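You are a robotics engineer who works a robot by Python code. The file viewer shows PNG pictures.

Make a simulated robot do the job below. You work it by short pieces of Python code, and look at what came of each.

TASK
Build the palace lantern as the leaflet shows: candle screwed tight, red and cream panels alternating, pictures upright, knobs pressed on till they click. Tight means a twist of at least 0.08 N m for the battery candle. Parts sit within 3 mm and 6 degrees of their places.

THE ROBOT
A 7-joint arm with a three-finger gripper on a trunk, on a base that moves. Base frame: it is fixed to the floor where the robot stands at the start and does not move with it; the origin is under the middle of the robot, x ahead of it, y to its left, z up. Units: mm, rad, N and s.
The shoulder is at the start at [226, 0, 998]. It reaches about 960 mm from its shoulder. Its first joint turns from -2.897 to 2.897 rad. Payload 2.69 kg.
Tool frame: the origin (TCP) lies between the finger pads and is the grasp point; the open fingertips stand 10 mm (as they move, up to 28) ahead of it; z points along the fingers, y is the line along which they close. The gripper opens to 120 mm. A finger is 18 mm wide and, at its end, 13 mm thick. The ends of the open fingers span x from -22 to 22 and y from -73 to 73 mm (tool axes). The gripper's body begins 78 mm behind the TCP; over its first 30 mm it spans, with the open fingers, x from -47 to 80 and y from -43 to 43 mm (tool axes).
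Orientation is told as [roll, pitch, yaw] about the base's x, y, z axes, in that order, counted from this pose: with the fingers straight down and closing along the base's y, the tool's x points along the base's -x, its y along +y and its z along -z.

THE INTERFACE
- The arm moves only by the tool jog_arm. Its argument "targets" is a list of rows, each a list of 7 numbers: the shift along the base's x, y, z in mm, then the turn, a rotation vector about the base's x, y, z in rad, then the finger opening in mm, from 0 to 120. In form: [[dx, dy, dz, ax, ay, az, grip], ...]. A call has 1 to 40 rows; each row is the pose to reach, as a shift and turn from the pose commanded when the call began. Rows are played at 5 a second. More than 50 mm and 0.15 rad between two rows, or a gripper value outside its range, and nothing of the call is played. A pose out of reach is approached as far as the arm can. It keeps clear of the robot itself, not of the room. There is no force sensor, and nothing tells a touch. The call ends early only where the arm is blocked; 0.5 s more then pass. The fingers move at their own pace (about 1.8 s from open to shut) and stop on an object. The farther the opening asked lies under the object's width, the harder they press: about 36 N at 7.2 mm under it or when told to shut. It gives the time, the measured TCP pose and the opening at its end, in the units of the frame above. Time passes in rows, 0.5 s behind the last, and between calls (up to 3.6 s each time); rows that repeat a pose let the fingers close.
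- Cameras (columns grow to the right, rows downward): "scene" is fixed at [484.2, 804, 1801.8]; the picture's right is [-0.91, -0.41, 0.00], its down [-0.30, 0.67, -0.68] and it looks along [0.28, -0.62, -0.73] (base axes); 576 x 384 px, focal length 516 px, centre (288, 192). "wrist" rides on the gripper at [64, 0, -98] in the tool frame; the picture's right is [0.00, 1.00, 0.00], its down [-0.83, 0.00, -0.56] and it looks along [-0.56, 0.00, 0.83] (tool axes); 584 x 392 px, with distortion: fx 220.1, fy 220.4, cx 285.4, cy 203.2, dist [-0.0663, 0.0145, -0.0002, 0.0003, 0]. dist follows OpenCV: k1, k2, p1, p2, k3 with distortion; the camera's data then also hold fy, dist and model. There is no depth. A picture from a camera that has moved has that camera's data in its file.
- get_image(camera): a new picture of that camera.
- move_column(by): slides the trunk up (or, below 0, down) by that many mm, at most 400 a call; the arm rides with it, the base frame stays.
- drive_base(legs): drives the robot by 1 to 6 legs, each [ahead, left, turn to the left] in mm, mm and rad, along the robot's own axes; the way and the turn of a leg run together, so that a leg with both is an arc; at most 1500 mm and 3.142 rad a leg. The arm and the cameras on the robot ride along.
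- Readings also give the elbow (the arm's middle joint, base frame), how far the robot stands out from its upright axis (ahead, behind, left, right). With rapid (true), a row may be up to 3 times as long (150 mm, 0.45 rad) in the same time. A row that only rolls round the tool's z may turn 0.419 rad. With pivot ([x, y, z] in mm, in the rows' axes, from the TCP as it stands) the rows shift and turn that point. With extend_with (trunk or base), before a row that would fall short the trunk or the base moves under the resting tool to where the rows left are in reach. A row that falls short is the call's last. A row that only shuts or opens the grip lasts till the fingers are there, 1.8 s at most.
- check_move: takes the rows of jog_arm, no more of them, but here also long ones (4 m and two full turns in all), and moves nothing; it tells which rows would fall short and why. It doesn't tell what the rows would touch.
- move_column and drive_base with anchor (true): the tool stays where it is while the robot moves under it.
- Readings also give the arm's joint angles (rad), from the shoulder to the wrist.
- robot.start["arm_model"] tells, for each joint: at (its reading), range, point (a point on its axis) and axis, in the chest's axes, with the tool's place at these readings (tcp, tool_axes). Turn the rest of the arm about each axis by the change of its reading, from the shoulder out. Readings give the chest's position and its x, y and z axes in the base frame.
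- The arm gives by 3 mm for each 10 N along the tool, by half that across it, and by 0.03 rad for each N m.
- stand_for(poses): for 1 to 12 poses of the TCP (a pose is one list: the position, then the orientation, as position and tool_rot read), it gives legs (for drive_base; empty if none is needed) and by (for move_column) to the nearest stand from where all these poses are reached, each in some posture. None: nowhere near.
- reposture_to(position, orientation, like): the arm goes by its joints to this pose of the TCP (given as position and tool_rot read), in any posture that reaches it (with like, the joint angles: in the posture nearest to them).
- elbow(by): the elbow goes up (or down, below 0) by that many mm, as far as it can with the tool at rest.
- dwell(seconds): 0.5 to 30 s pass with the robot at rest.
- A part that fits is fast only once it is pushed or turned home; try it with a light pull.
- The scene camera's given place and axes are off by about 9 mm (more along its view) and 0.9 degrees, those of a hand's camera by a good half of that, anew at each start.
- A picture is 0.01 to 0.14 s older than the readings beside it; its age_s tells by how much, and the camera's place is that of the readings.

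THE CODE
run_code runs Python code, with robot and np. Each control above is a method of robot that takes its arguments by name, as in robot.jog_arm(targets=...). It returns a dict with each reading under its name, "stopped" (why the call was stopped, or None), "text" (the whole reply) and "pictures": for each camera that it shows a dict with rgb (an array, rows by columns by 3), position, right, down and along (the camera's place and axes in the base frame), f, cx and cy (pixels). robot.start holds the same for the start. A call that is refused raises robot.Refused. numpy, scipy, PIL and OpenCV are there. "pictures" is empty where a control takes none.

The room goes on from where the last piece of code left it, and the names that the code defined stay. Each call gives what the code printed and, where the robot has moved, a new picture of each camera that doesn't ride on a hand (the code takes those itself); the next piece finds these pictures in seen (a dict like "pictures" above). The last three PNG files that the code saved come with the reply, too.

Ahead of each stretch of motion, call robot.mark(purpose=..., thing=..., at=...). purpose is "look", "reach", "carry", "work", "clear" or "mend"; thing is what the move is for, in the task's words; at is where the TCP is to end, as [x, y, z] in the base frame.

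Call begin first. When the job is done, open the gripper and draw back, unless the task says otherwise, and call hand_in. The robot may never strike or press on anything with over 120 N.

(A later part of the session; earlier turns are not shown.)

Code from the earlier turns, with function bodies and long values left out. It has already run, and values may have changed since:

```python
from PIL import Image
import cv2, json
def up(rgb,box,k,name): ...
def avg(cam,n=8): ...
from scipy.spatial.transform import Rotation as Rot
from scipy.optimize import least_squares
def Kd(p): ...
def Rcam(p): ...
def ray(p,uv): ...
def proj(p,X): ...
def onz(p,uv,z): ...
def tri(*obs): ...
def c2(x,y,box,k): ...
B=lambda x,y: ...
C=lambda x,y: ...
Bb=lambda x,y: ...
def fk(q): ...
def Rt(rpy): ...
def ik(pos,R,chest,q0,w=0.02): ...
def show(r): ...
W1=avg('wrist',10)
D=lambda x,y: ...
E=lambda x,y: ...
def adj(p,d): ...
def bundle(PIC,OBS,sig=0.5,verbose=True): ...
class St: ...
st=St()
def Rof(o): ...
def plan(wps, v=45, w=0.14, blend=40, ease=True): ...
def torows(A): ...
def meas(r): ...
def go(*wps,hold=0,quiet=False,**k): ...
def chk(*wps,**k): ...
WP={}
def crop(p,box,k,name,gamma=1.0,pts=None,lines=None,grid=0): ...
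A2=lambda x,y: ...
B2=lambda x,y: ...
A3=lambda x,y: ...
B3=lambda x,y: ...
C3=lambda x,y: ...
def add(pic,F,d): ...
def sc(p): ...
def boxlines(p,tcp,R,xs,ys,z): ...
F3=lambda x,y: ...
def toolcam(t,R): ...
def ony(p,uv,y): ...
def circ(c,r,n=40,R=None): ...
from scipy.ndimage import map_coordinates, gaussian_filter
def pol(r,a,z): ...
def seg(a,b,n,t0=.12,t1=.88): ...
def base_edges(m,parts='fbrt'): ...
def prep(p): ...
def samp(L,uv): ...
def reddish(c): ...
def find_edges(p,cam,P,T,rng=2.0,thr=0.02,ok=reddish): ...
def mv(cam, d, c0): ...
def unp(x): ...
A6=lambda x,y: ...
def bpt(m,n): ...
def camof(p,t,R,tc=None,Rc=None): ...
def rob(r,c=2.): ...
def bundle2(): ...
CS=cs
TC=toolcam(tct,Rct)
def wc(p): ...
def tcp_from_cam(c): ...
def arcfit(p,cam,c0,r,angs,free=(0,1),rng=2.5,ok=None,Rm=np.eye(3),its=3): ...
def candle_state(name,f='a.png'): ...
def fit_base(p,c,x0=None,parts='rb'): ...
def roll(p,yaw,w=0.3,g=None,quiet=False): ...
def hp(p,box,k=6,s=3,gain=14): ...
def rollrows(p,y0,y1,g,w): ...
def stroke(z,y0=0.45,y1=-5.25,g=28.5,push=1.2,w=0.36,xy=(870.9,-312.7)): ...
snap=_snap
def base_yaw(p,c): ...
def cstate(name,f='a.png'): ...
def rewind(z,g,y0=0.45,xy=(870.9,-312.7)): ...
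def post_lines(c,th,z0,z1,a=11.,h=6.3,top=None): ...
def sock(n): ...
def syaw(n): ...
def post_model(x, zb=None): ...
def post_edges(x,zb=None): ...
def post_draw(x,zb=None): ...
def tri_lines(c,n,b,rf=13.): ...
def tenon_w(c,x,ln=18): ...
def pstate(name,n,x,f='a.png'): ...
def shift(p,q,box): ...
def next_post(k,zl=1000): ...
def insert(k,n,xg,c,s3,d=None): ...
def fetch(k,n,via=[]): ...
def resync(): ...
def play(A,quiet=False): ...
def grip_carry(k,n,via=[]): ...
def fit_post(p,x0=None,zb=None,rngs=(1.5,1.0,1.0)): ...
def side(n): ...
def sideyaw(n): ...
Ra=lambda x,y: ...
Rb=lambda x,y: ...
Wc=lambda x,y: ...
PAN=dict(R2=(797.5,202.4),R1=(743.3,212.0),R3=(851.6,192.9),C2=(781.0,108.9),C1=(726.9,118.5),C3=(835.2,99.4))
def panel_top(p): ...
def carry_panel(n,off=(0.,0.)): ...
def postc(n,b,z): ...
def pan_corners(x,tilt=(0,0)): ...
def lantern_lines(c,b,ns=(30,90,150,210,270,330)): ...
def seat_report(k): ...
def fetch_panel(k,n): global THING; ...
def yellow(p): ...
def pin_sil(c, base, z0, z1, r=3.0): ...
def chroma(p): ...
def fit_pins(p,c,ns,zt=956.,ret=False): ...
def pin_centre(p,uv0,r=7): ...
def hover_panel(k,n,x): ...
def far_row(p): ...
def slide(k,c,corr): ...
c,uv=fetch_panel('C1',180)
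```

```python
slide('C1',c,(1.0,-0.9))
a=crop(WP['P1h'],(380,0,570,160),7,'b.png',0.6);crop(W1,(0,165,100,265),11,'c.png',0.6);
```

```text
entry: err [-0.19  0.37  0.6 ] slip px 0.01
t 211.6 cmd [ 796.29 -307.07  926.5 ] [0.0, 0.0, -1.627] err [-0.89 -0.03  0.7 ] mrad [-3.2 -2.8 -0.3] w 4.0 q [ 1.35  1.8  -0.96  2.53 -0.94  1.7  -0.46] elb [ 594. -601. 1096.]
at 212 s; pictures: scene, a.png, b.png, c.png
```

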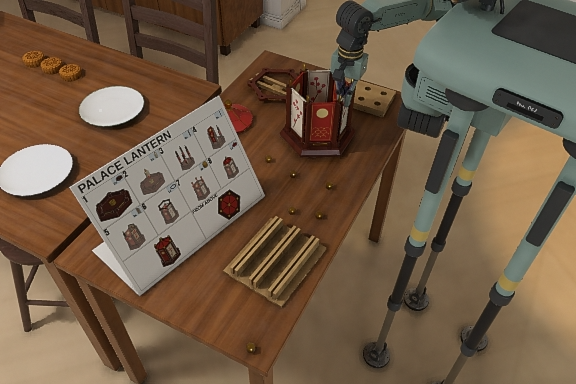

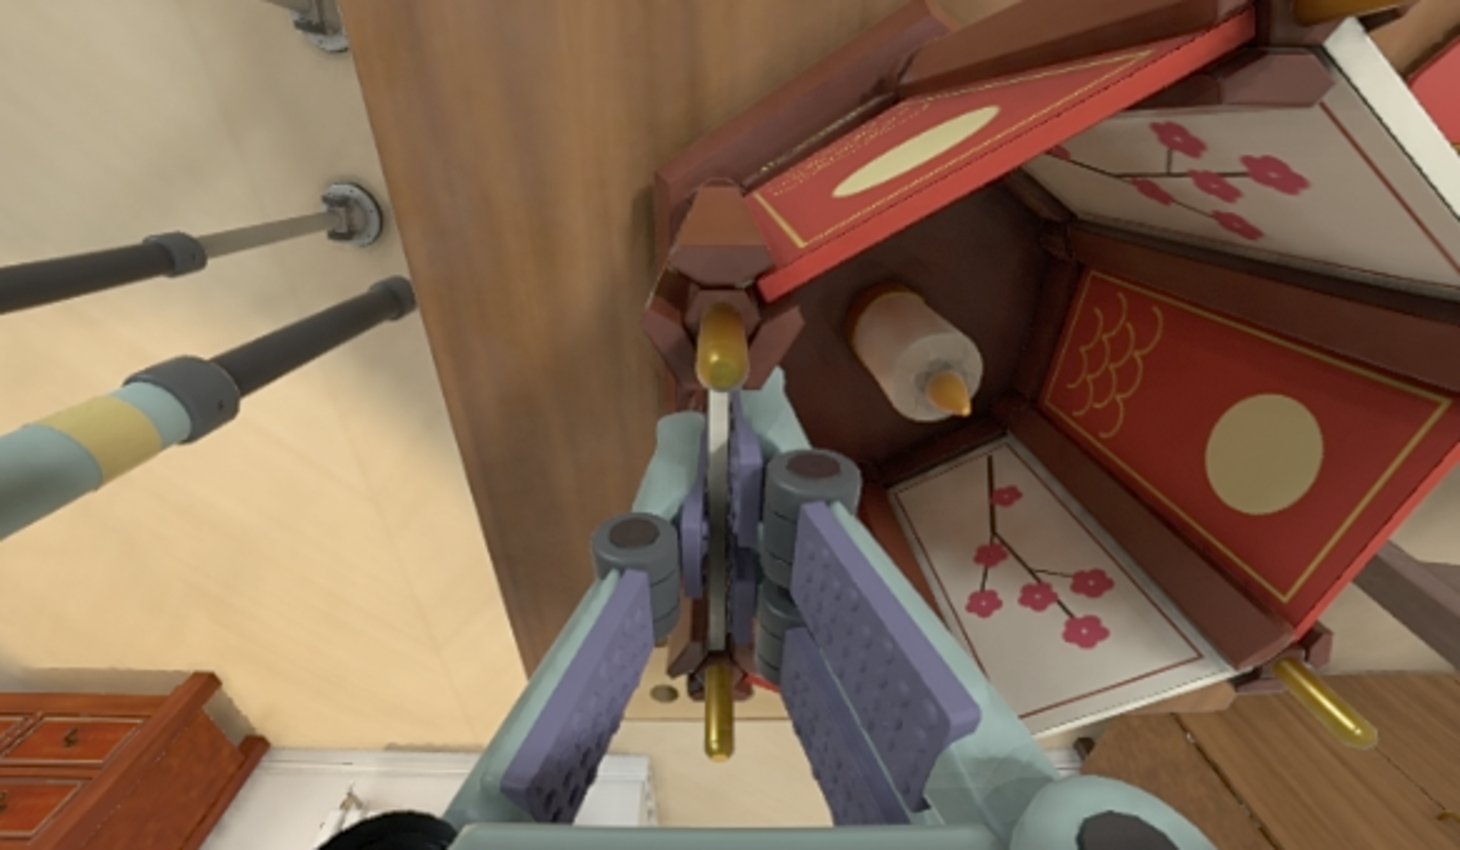

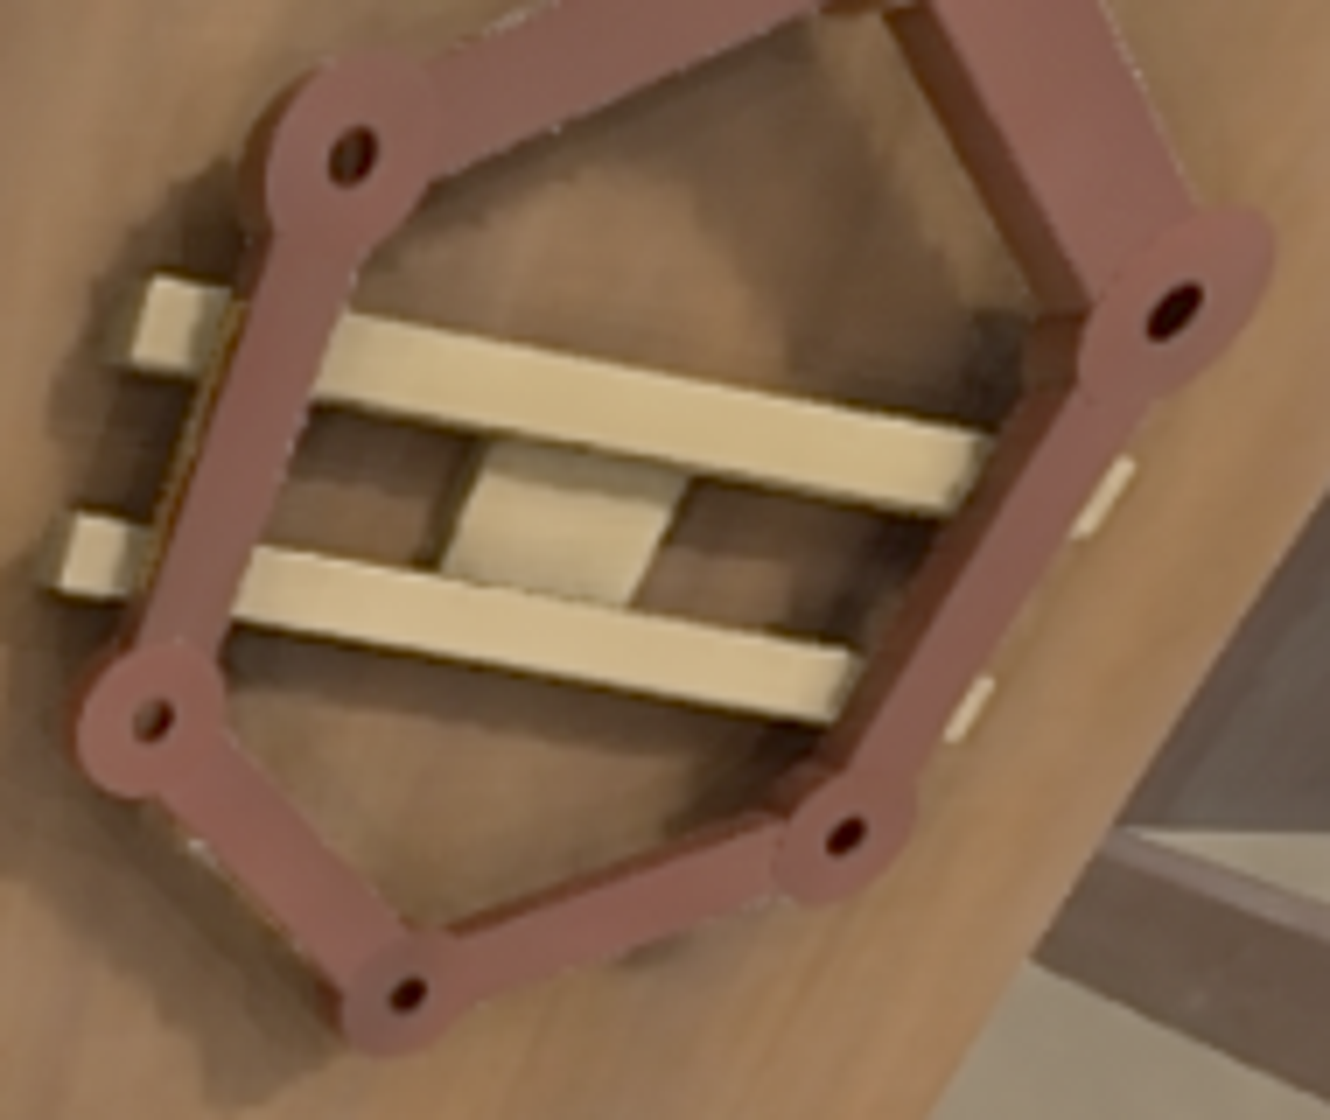

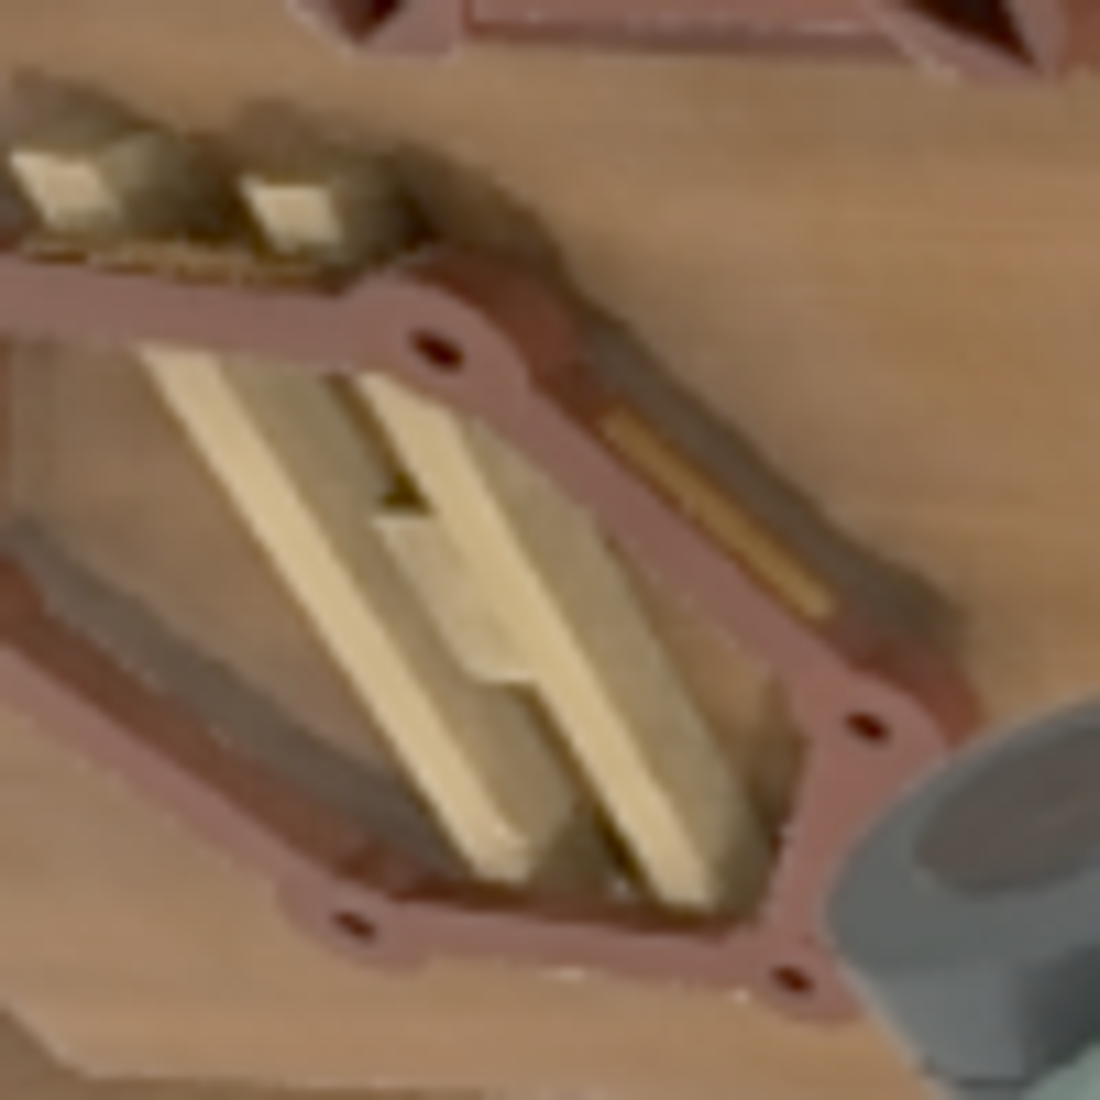

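```python
def ortho(p,c,x0,x1,y0,y1,z,k=3,gamma=.7):
    xs=np.arange(x0,x1,1/k);ys=np.arange(y1,y0,-1/k);X,Y=np.meshgrid(xs,ys)
    P=np.stack([X.ravel(),Y.ravel(),np.full(X.size,z)],1);uv=proj(c,P).reshape(*X.shape,2).astype(np.float32)-.5
    cc=(P-c['position'])@Rcam(c);bad=((cc[:,2]<=0)|(np.linalg.norm(cc[:,:2],axis=1)>2*cc[:,2])).reshape(X.shape);uv[bad]=-9
    im=cv2.remap(p['rgb'],uv[...,0],uv[...,1],cv2.INTER_CUBIC);return ((im/255.)**gamma*255).astype(np.uint8)
ims=[ortho(WP[k],wc(WP[k]),970,1200,-590,-350,772) for k in ('P1h','P1s','R2s','P5s','C2s','W6')]
Image.fromarray(np.vstack([np.hstack(ims[:3]),np.hstack(ims[3:])])).resize((1725,1200)).save('a.png')
```

```text
at 212 s; pictures: a.png
```

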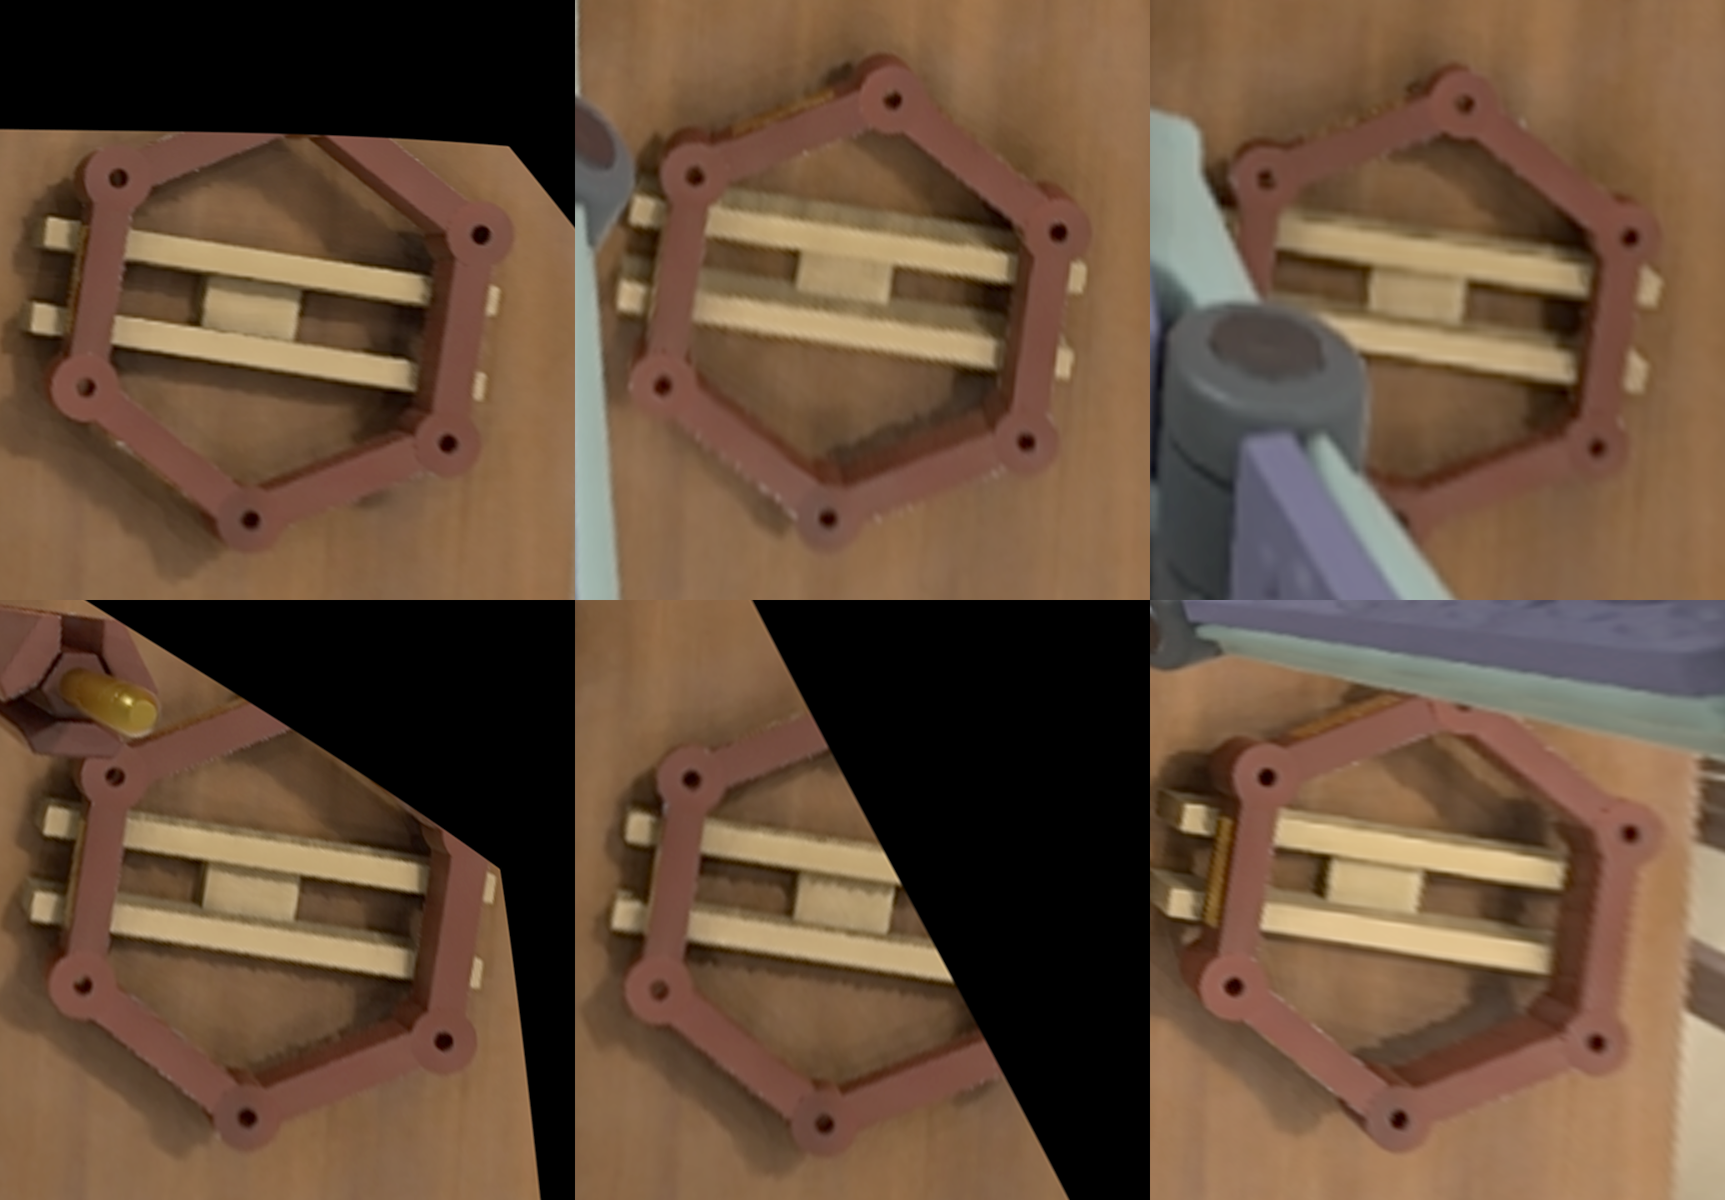

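```python
def ncc_z(pairs,box,zs):
    out=[]
    for z in zs:
        s=0
        for a,b in pairs:
            I=[]
            for k in (a,b):
                g=ortho(WP[k],wc(WP[k]),*box,z,k=1,gamma=1).astype(float).mean(2);g=gaussian_filter(g,1.2)-gaussian_filter(g,5);I.append(g[6:-6,6:-6]/g[6:-6,6:-6].std())
            s+=(I[0]*I[1]).mean()/len(pairs)
        out.append(round(s,3))
    return dict(zip(zs,out))
print(ncc_z([('W2','R2s'),('W2','P1s'),('P2s','R2s'),('P1s','P2s')],(1000,1060,-330,-210),np.arange(738,756,2.).tolist()))
print('table corner',tri((wc(WP['P1h']),D(1227,489)),(wc(WP['P1s']),D(1306,546)),(wc(WP['R2s']),D(994,594))))
print('table corner',tri((wc(WP['P1h']),D(400,476)),(wc(WP['P6i']),D(316,575)),(wc(WP['R2s']),D(440,594)),(CS['W3'],D(783,640))))
RC=np.array([1083.7,-474.0]);RA=np.radians(51.2);RB=RC+pol(73.6,RA,0)[:2];YG=RA-np.pi/2
chk(([*st.p[:2],1010],None),([*RB,990],YG),([*RB,780],None),([*RB,1000],None),([*side(60),1000],sideyaw(60)),([*side(60),955],None),blend=10)
```

```text
{738.0: np.float64(0.333), 740.0: np.float64(0.404), 742.0: np.float64(0.463), 744.0: np.float64(0.507), 746.0: np.float64(0.53), 748.0: np.float64(0.526), 750.0: np.float64(0.498), 752.0: np.float64(0.449), 754.0: np.float64(0.385)}
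table corner (array([1221.91, -667.98,  748.15]), [array([0.1, 0.3]), array([-0.9,  0.5]), array([ 0.6, -0.3])])
table corner (array([ 626.98, -638.55,  742.9 ]), [array([-0.1,  0.4]), array([-0.5, -0.1]), array([ 0.5, -0.2]), array([-0.3,  0. ])])
27 every row is in reach
at 212 s; pictures: scene
```

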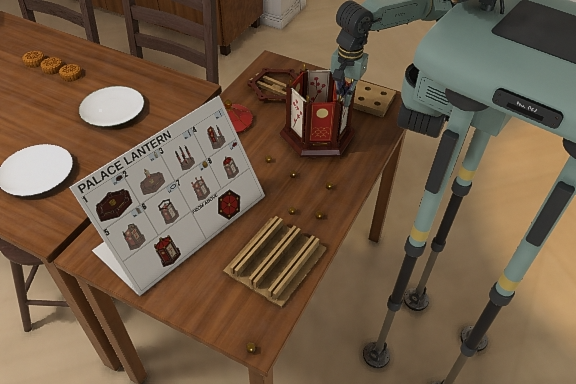

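```python
p0=st.p.copy()
robot.mark(purpose='clear',thing='cream panel',at=[p0[0],p0[1],1005])
go(([p0[0],p0[1],p0[2]+1],None,25),quiet=True)
robot.mark(purpose='reach',thing='ring',at=[*RB,780])
go(([p0[0],p0[1],1012],None),([1040,-385,1005],-0.95,32),([*RB,900],YG),([*RB,812],None),v=42,blend=30)
p=snap('G0');c=wc(p)
def ring_pts(x): return [np.r_[x[:2],x[2]]+pol(85,x[3]+k*np.pi/3,0) for k in range(6)]
crop(p,(0,0,400,330),3.5,'b.png',0.7,lines=[proj(c,circ(h,3.5)) for h in ring_pts([*RC,772,RA+np.pi/6])]);
```

```text
t 216.3 cmd [1129.82 -416.64  812.  ] [0.0, 0.0, -0.677] err [ 0.28 -0.26 -0.6 ] mrad [-0.4  4.2 -5.8] w 31.1 q [ 0.78  1.67 -1.53  1.47 -1.48  1.62 -2.01] elb [ 790. -540. 1028.]
at 216 s; pictures: scene, a.png, b.png
```

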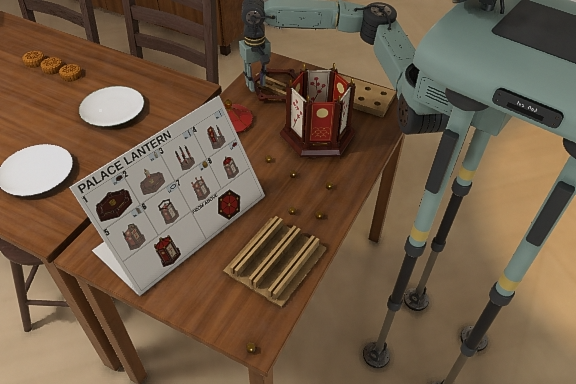

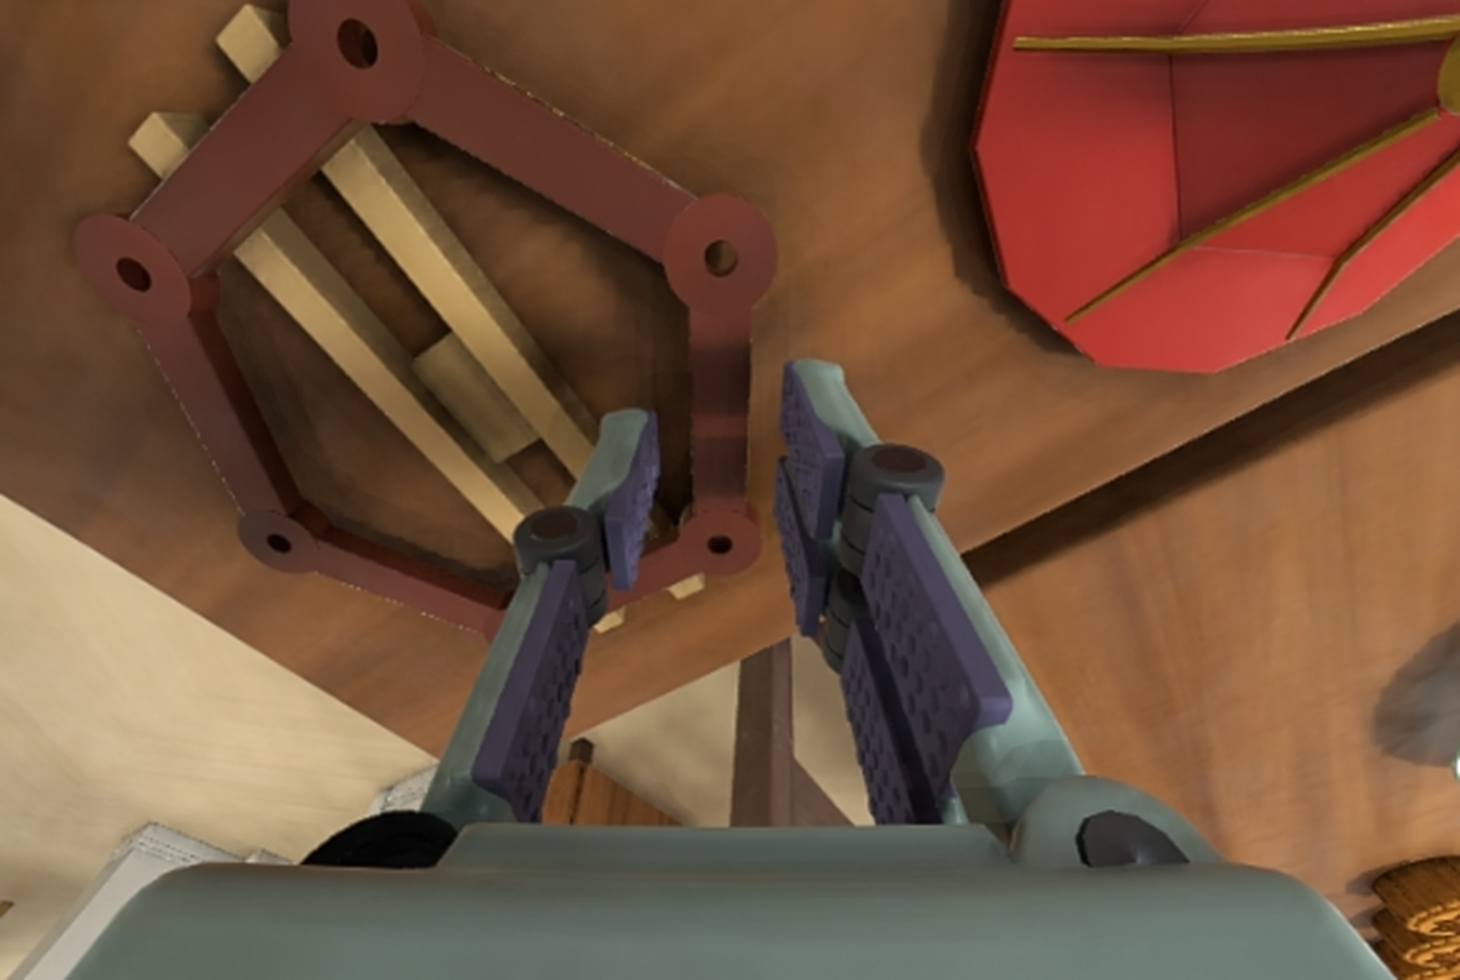

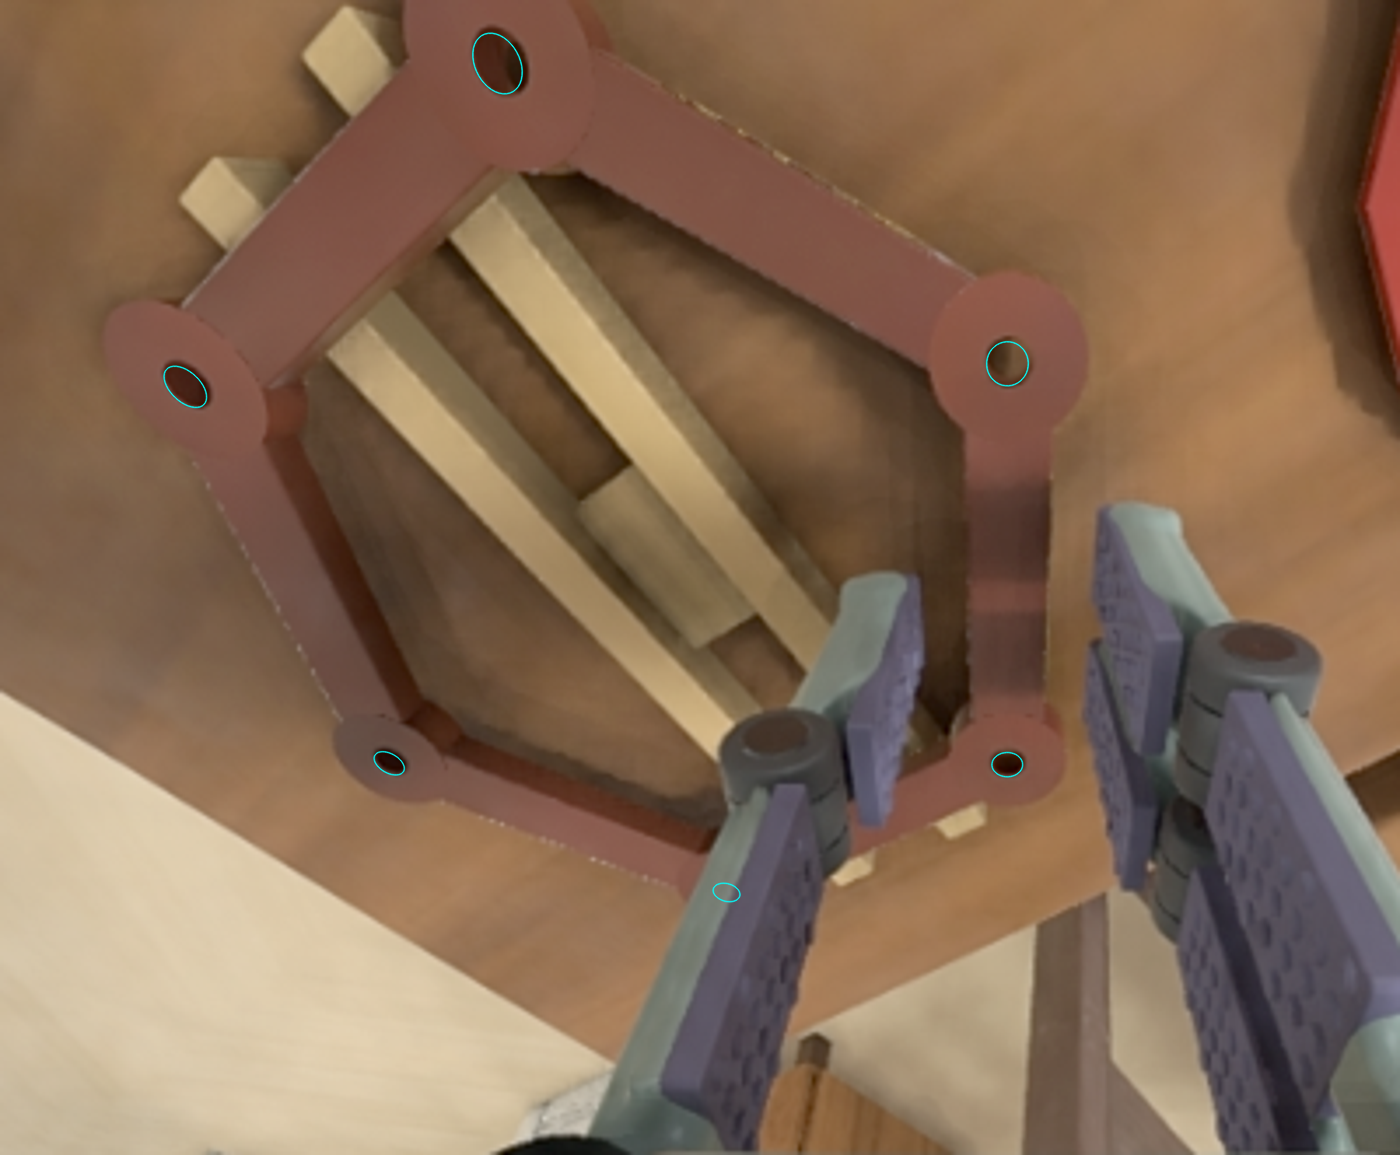

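```python
go(([*RB,780],None,28),v=12)
go((None,None,8))
def ring_holes(x):
    # ring in the tool frame: x = shift of the bar's middle (top face), rotation vector
    R=Rot.from_rotvec(x[3:]).as_matrix()
    H=np.array([[0,-73.61,0]+pol(85,k*np.pi/3,0) for k in range(6)]);return H@R.T+x[:3],R
def fit_ring(p,x0,rh=3.75):
    x=np.array(x0,float);a=np.linspace(0,2*np.pi,16,endpoint=False);U=np.stack([np.cos(a),np.sin(a),0*a],1);V=np.stack([-np.sin(a),np.cos(a),0*a],1)
    def ed(x):
        H,R=ring_holes(x);P=[];T=[]
        for k in range(6):
            P.append(H[k]+U@R.T*rh);T.append(V@R.T)
            b=k*np.pi/3+np.linspace(-1.3,1.3,12);P.append(H[k]+np.stack([np.cos(b),np.sin(b),0*b],1)@R.T*13.);T.append(np.stack([-np.sin(b),np.cos(b),0*b],1)@R.T)
        return np.concatenate(P),np.concatenate(T)
    for rng in (3.5,2,1.2,1.2):
        P,T=ed(x);e,n,g=find_edges(p,TC,P,T,rng,thr=.03)
        s=least_squares(lambda x:np.r_[rob(((proj(TC,ed(x)[0])-e)*n).sum(1)[g]/.3,1),(x-x0)/[2,2,3,.03,.03,.02]],x,x_scale='jac');x=s.x
    return x,g.sum(),np.median(np.abs(s.fun))*.3
def ring_draw(x):
    H,R=ring_holes(x);return [proj(TC,circ(h,r,R=R)) for h in H for r in (3.75,13)]
p=snap('G1',f=None);xr,ng,md=fit_ring(p,np.array([0,0,8,0,0,0.]));print(xr[:3],xr[3:]*1e3,ng,md)
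crop(p,(0,0,400,330),3.5,'b.png',0.7,lines=ring_draw(xr));
```

```text
t 217.4 cmd [1129.82 -416.64  780.  ] [0.0, 0.0, -0.677] err [ 0.18  0.34 -0.8 ] mrad [-2.2  0.5  5.2] w 27.9 q [ 0.78  1.62 -1.57  1.48 -1.52  1.58 -2.02] elb [ 791. -541. 1012.]
t 218.4 cmd [1129.82 -416.64  780.  ] [0.0, 0.0, -0.677] err [ 0.18  0.34 -0.8 ] mrad [-1.6  1.3 -3.8] w 15.6 q [ 0.78  1.62 -1.57  1.48 -1.52  1.58 -2.01] elb [ 791. -541. 1012.]
[-0.09  0.26  8.53] [ 0.32 -2.11  4.23] 91 0.18430064210304475
at 218 s; pictures: scene, b.png
```

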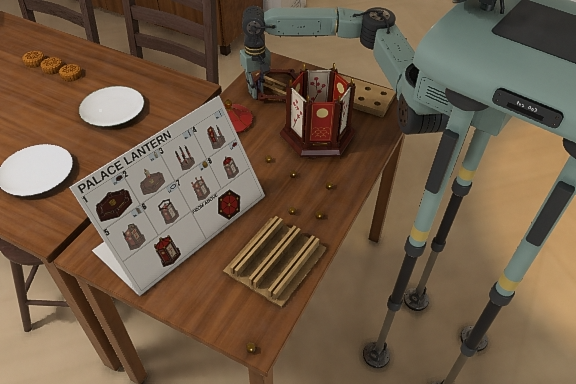

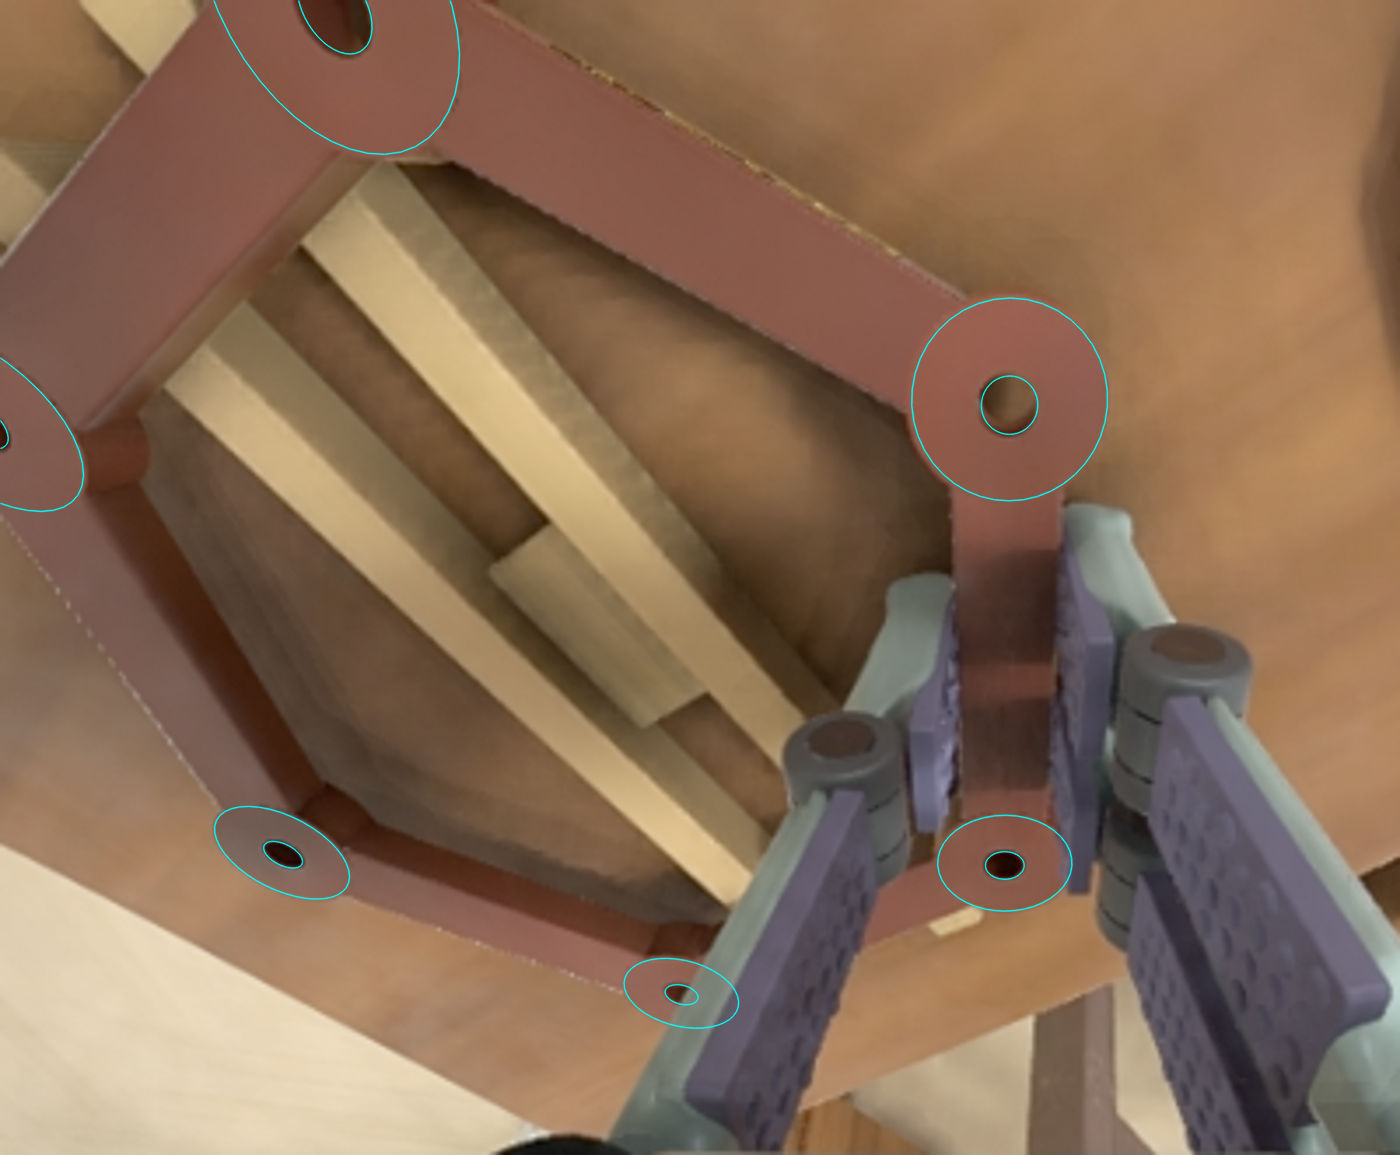

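```python
THING='ring';s=side(60);YL=sideyaw(60)
robot.mark(purpose='carry',thing='ring',at=[*s,957])
go(([*RB,815],None),([RB[0]-15,RB[1]+10,1012],None),([*s,1012],YL),([*s,990],None),v=32,blend=30)
p=snap('G2',8,f=None);c=wc(p);xr,ng,md=fit_ring(p,xr);print(xr[:3],xr[3:]*1e3,ng,md)
b=np.zeros(4)
pins=[proj(c,circ(postc(n,b,957),3)) for n in range(30,360,60)]
crop(p,(0,0,400,330),3.5,'a.png',0.7,lines=ring_draw(xr)[::2]+pins);crop(p,(0,0,400,330),3.5,'b.png',0.7)
H,R=ring_holes(xr);Hw=H@c['RT'].T+c['T']
for h in Hw:
    n=min(range(30,360,60),key=lambda n:np.linalg.norm(postc(n,b,0)[:2]-h[:2]));print(n,h-postc(n,b,959))
S=avg('scene',8);crop(S,(270,20,380,130),9,'c.png',0.6);
```

```text
t 222.2 cmd [ 910.91 -251.1   990.  ] [0.0, 0.0, -0.579] err [-0.41  0.7  -0.4 ] mrad [ 2.  -2.5 -0.5] w 15.6 q [ 0.96  1.96 -1.08  2.13 -0.97  1.73 -1.48] elb [ 718. -549. 1148.]
[-0.21  0.29  8.59] [ 0.28 -1.31  4.55] 90 0.13735418469699276
150 [-0.31  0.59 21.14]
90 [-0.13  0.24 21.47]
30 [-0.35 -0.09 21.56]
330 [-0.74 -0.07 21.31]
270 [-0.92  0.28 20.98]
210 [-0.7   0.62 20.89]
at 222 s; pictures: scene, a.png, b.png, c.png
```

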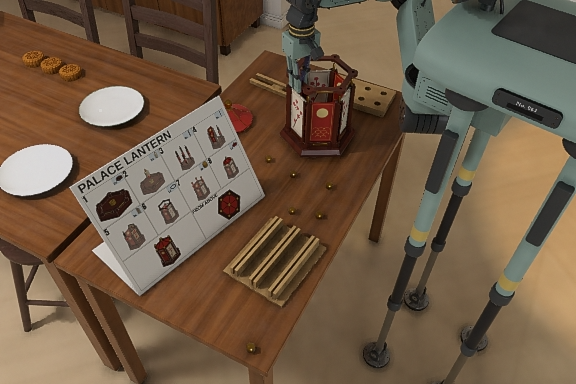

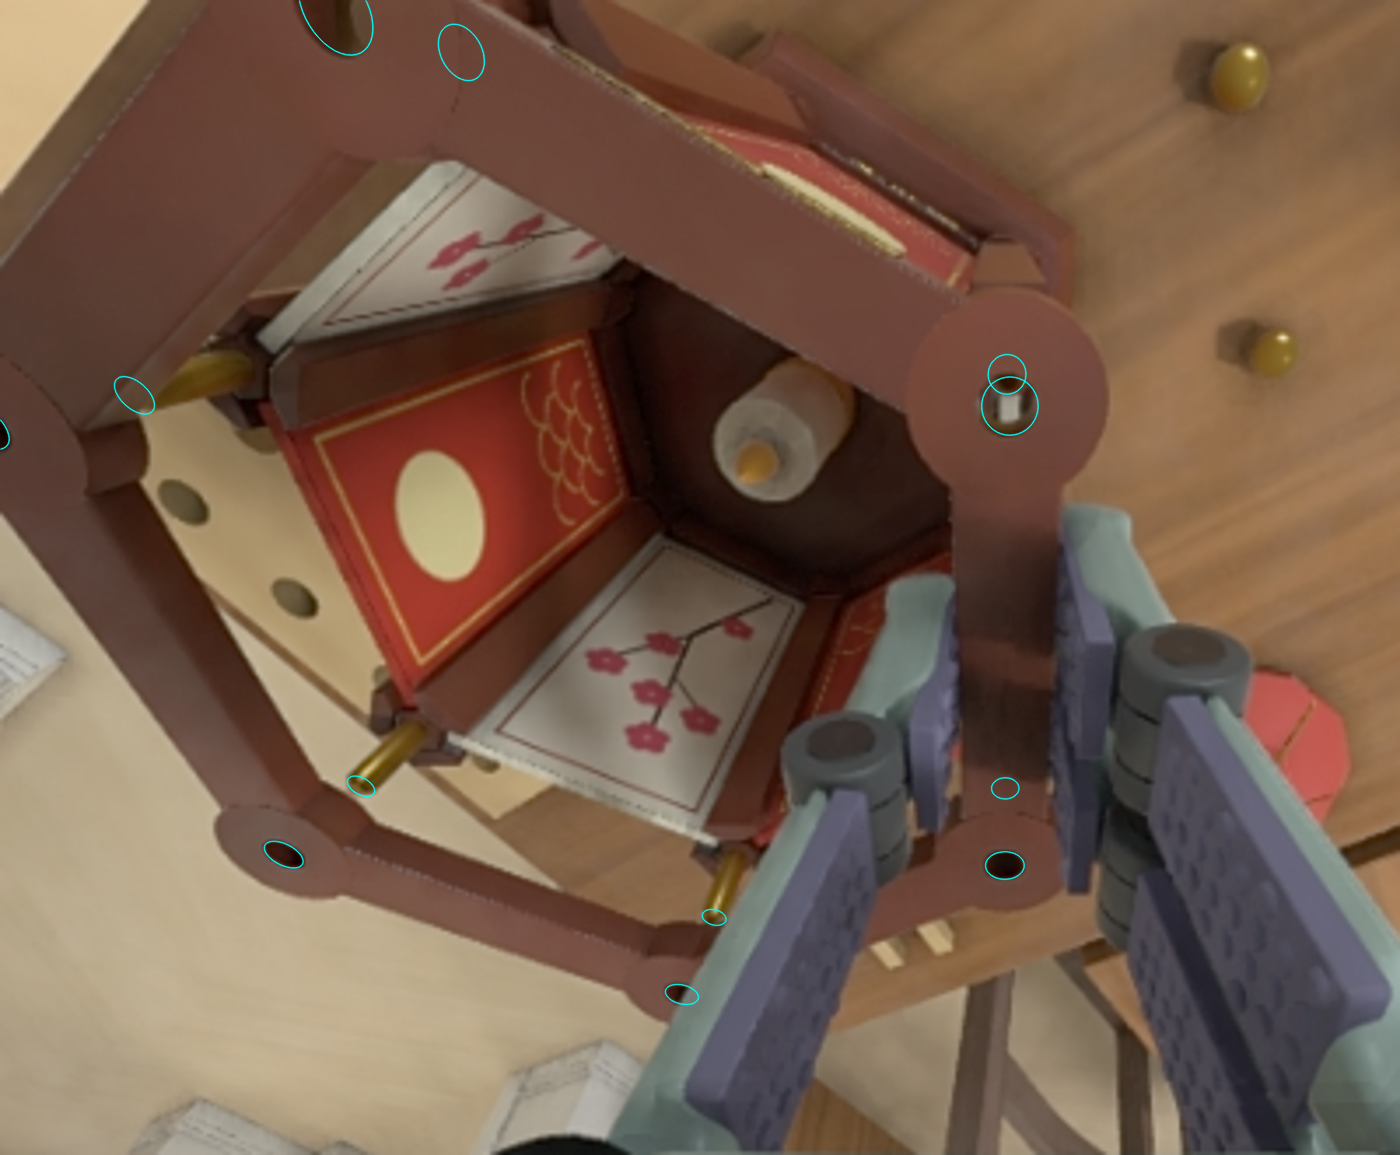

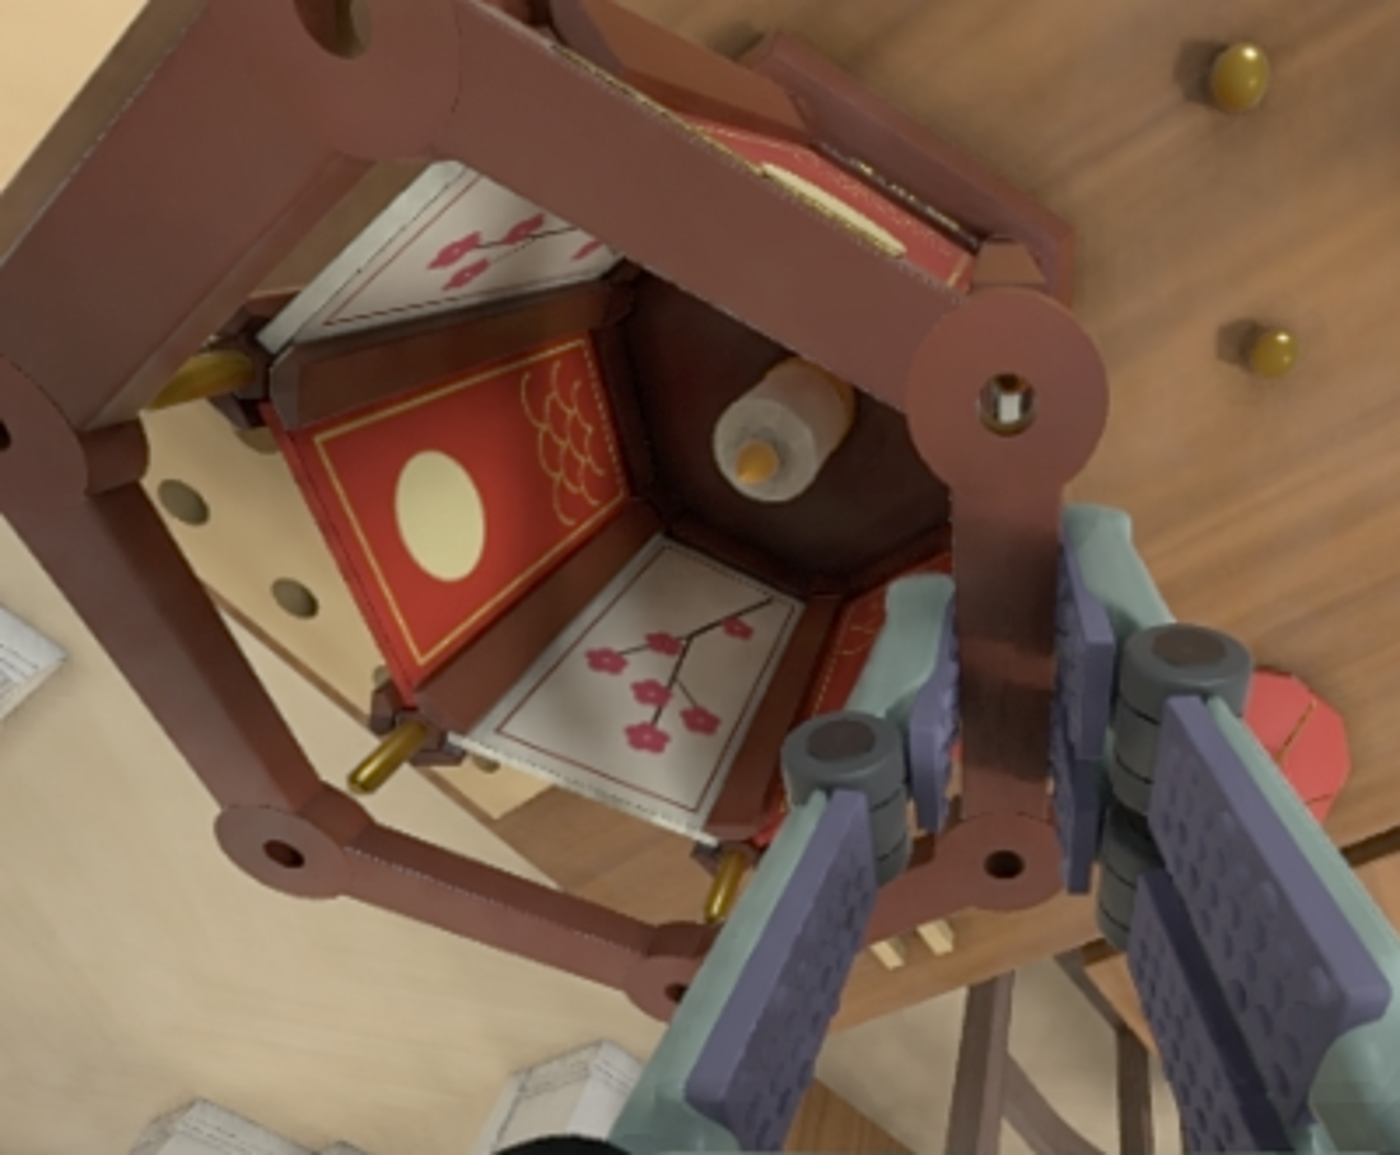

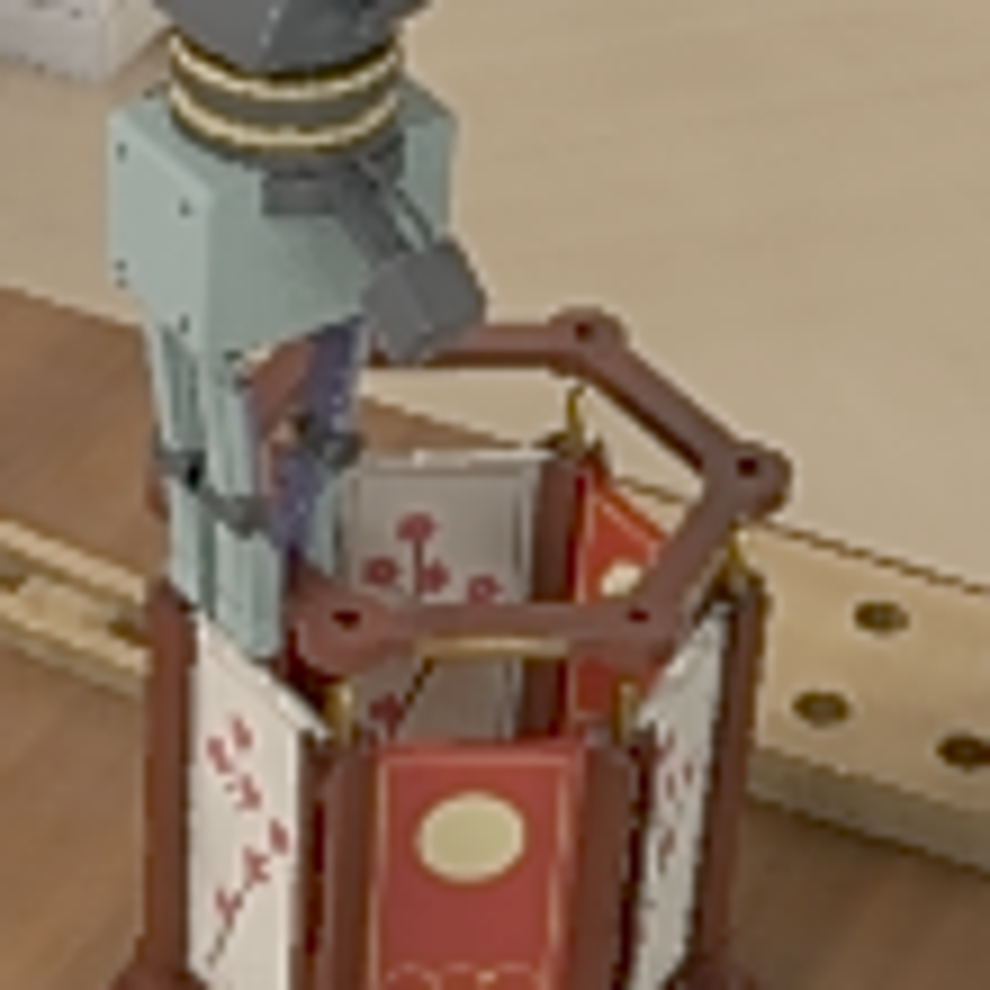

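```python
xy=st.p[:2]+[.25,-.1];YL2=YL+.004
go(([*xy,983],YL2),([*xy,971],None),v=3.5,blend=2)
p=snap('G3',6,f=None);c=wc(p);x3,ng,md=fit_ring(p,xr);print(x3[:3],x3[3:]*1e3,ng,md)
crop(p,(0,0,400,330),3.5,'a.png',0.7,lines=ring_draw(xr)[::2]);
```

```text
t 223.7 cmd [ 911.16 -251.2   971.  ] [0.0, 0.0, -0.575] err [-1.06 -0.8  -0.3 ] mrad [ 2.  -2.5 -4.5] w 15.6 q [ 0.96  1.94 -1.11  2.17 -1.    1.71 -1.48] elb [ 719. -552. 1136.]
[-0.24  0.19  8.55] [-0.18 -0.16  3.84] 97 0.18114722848944617
at 224 s; pictures: scene, a.png
```

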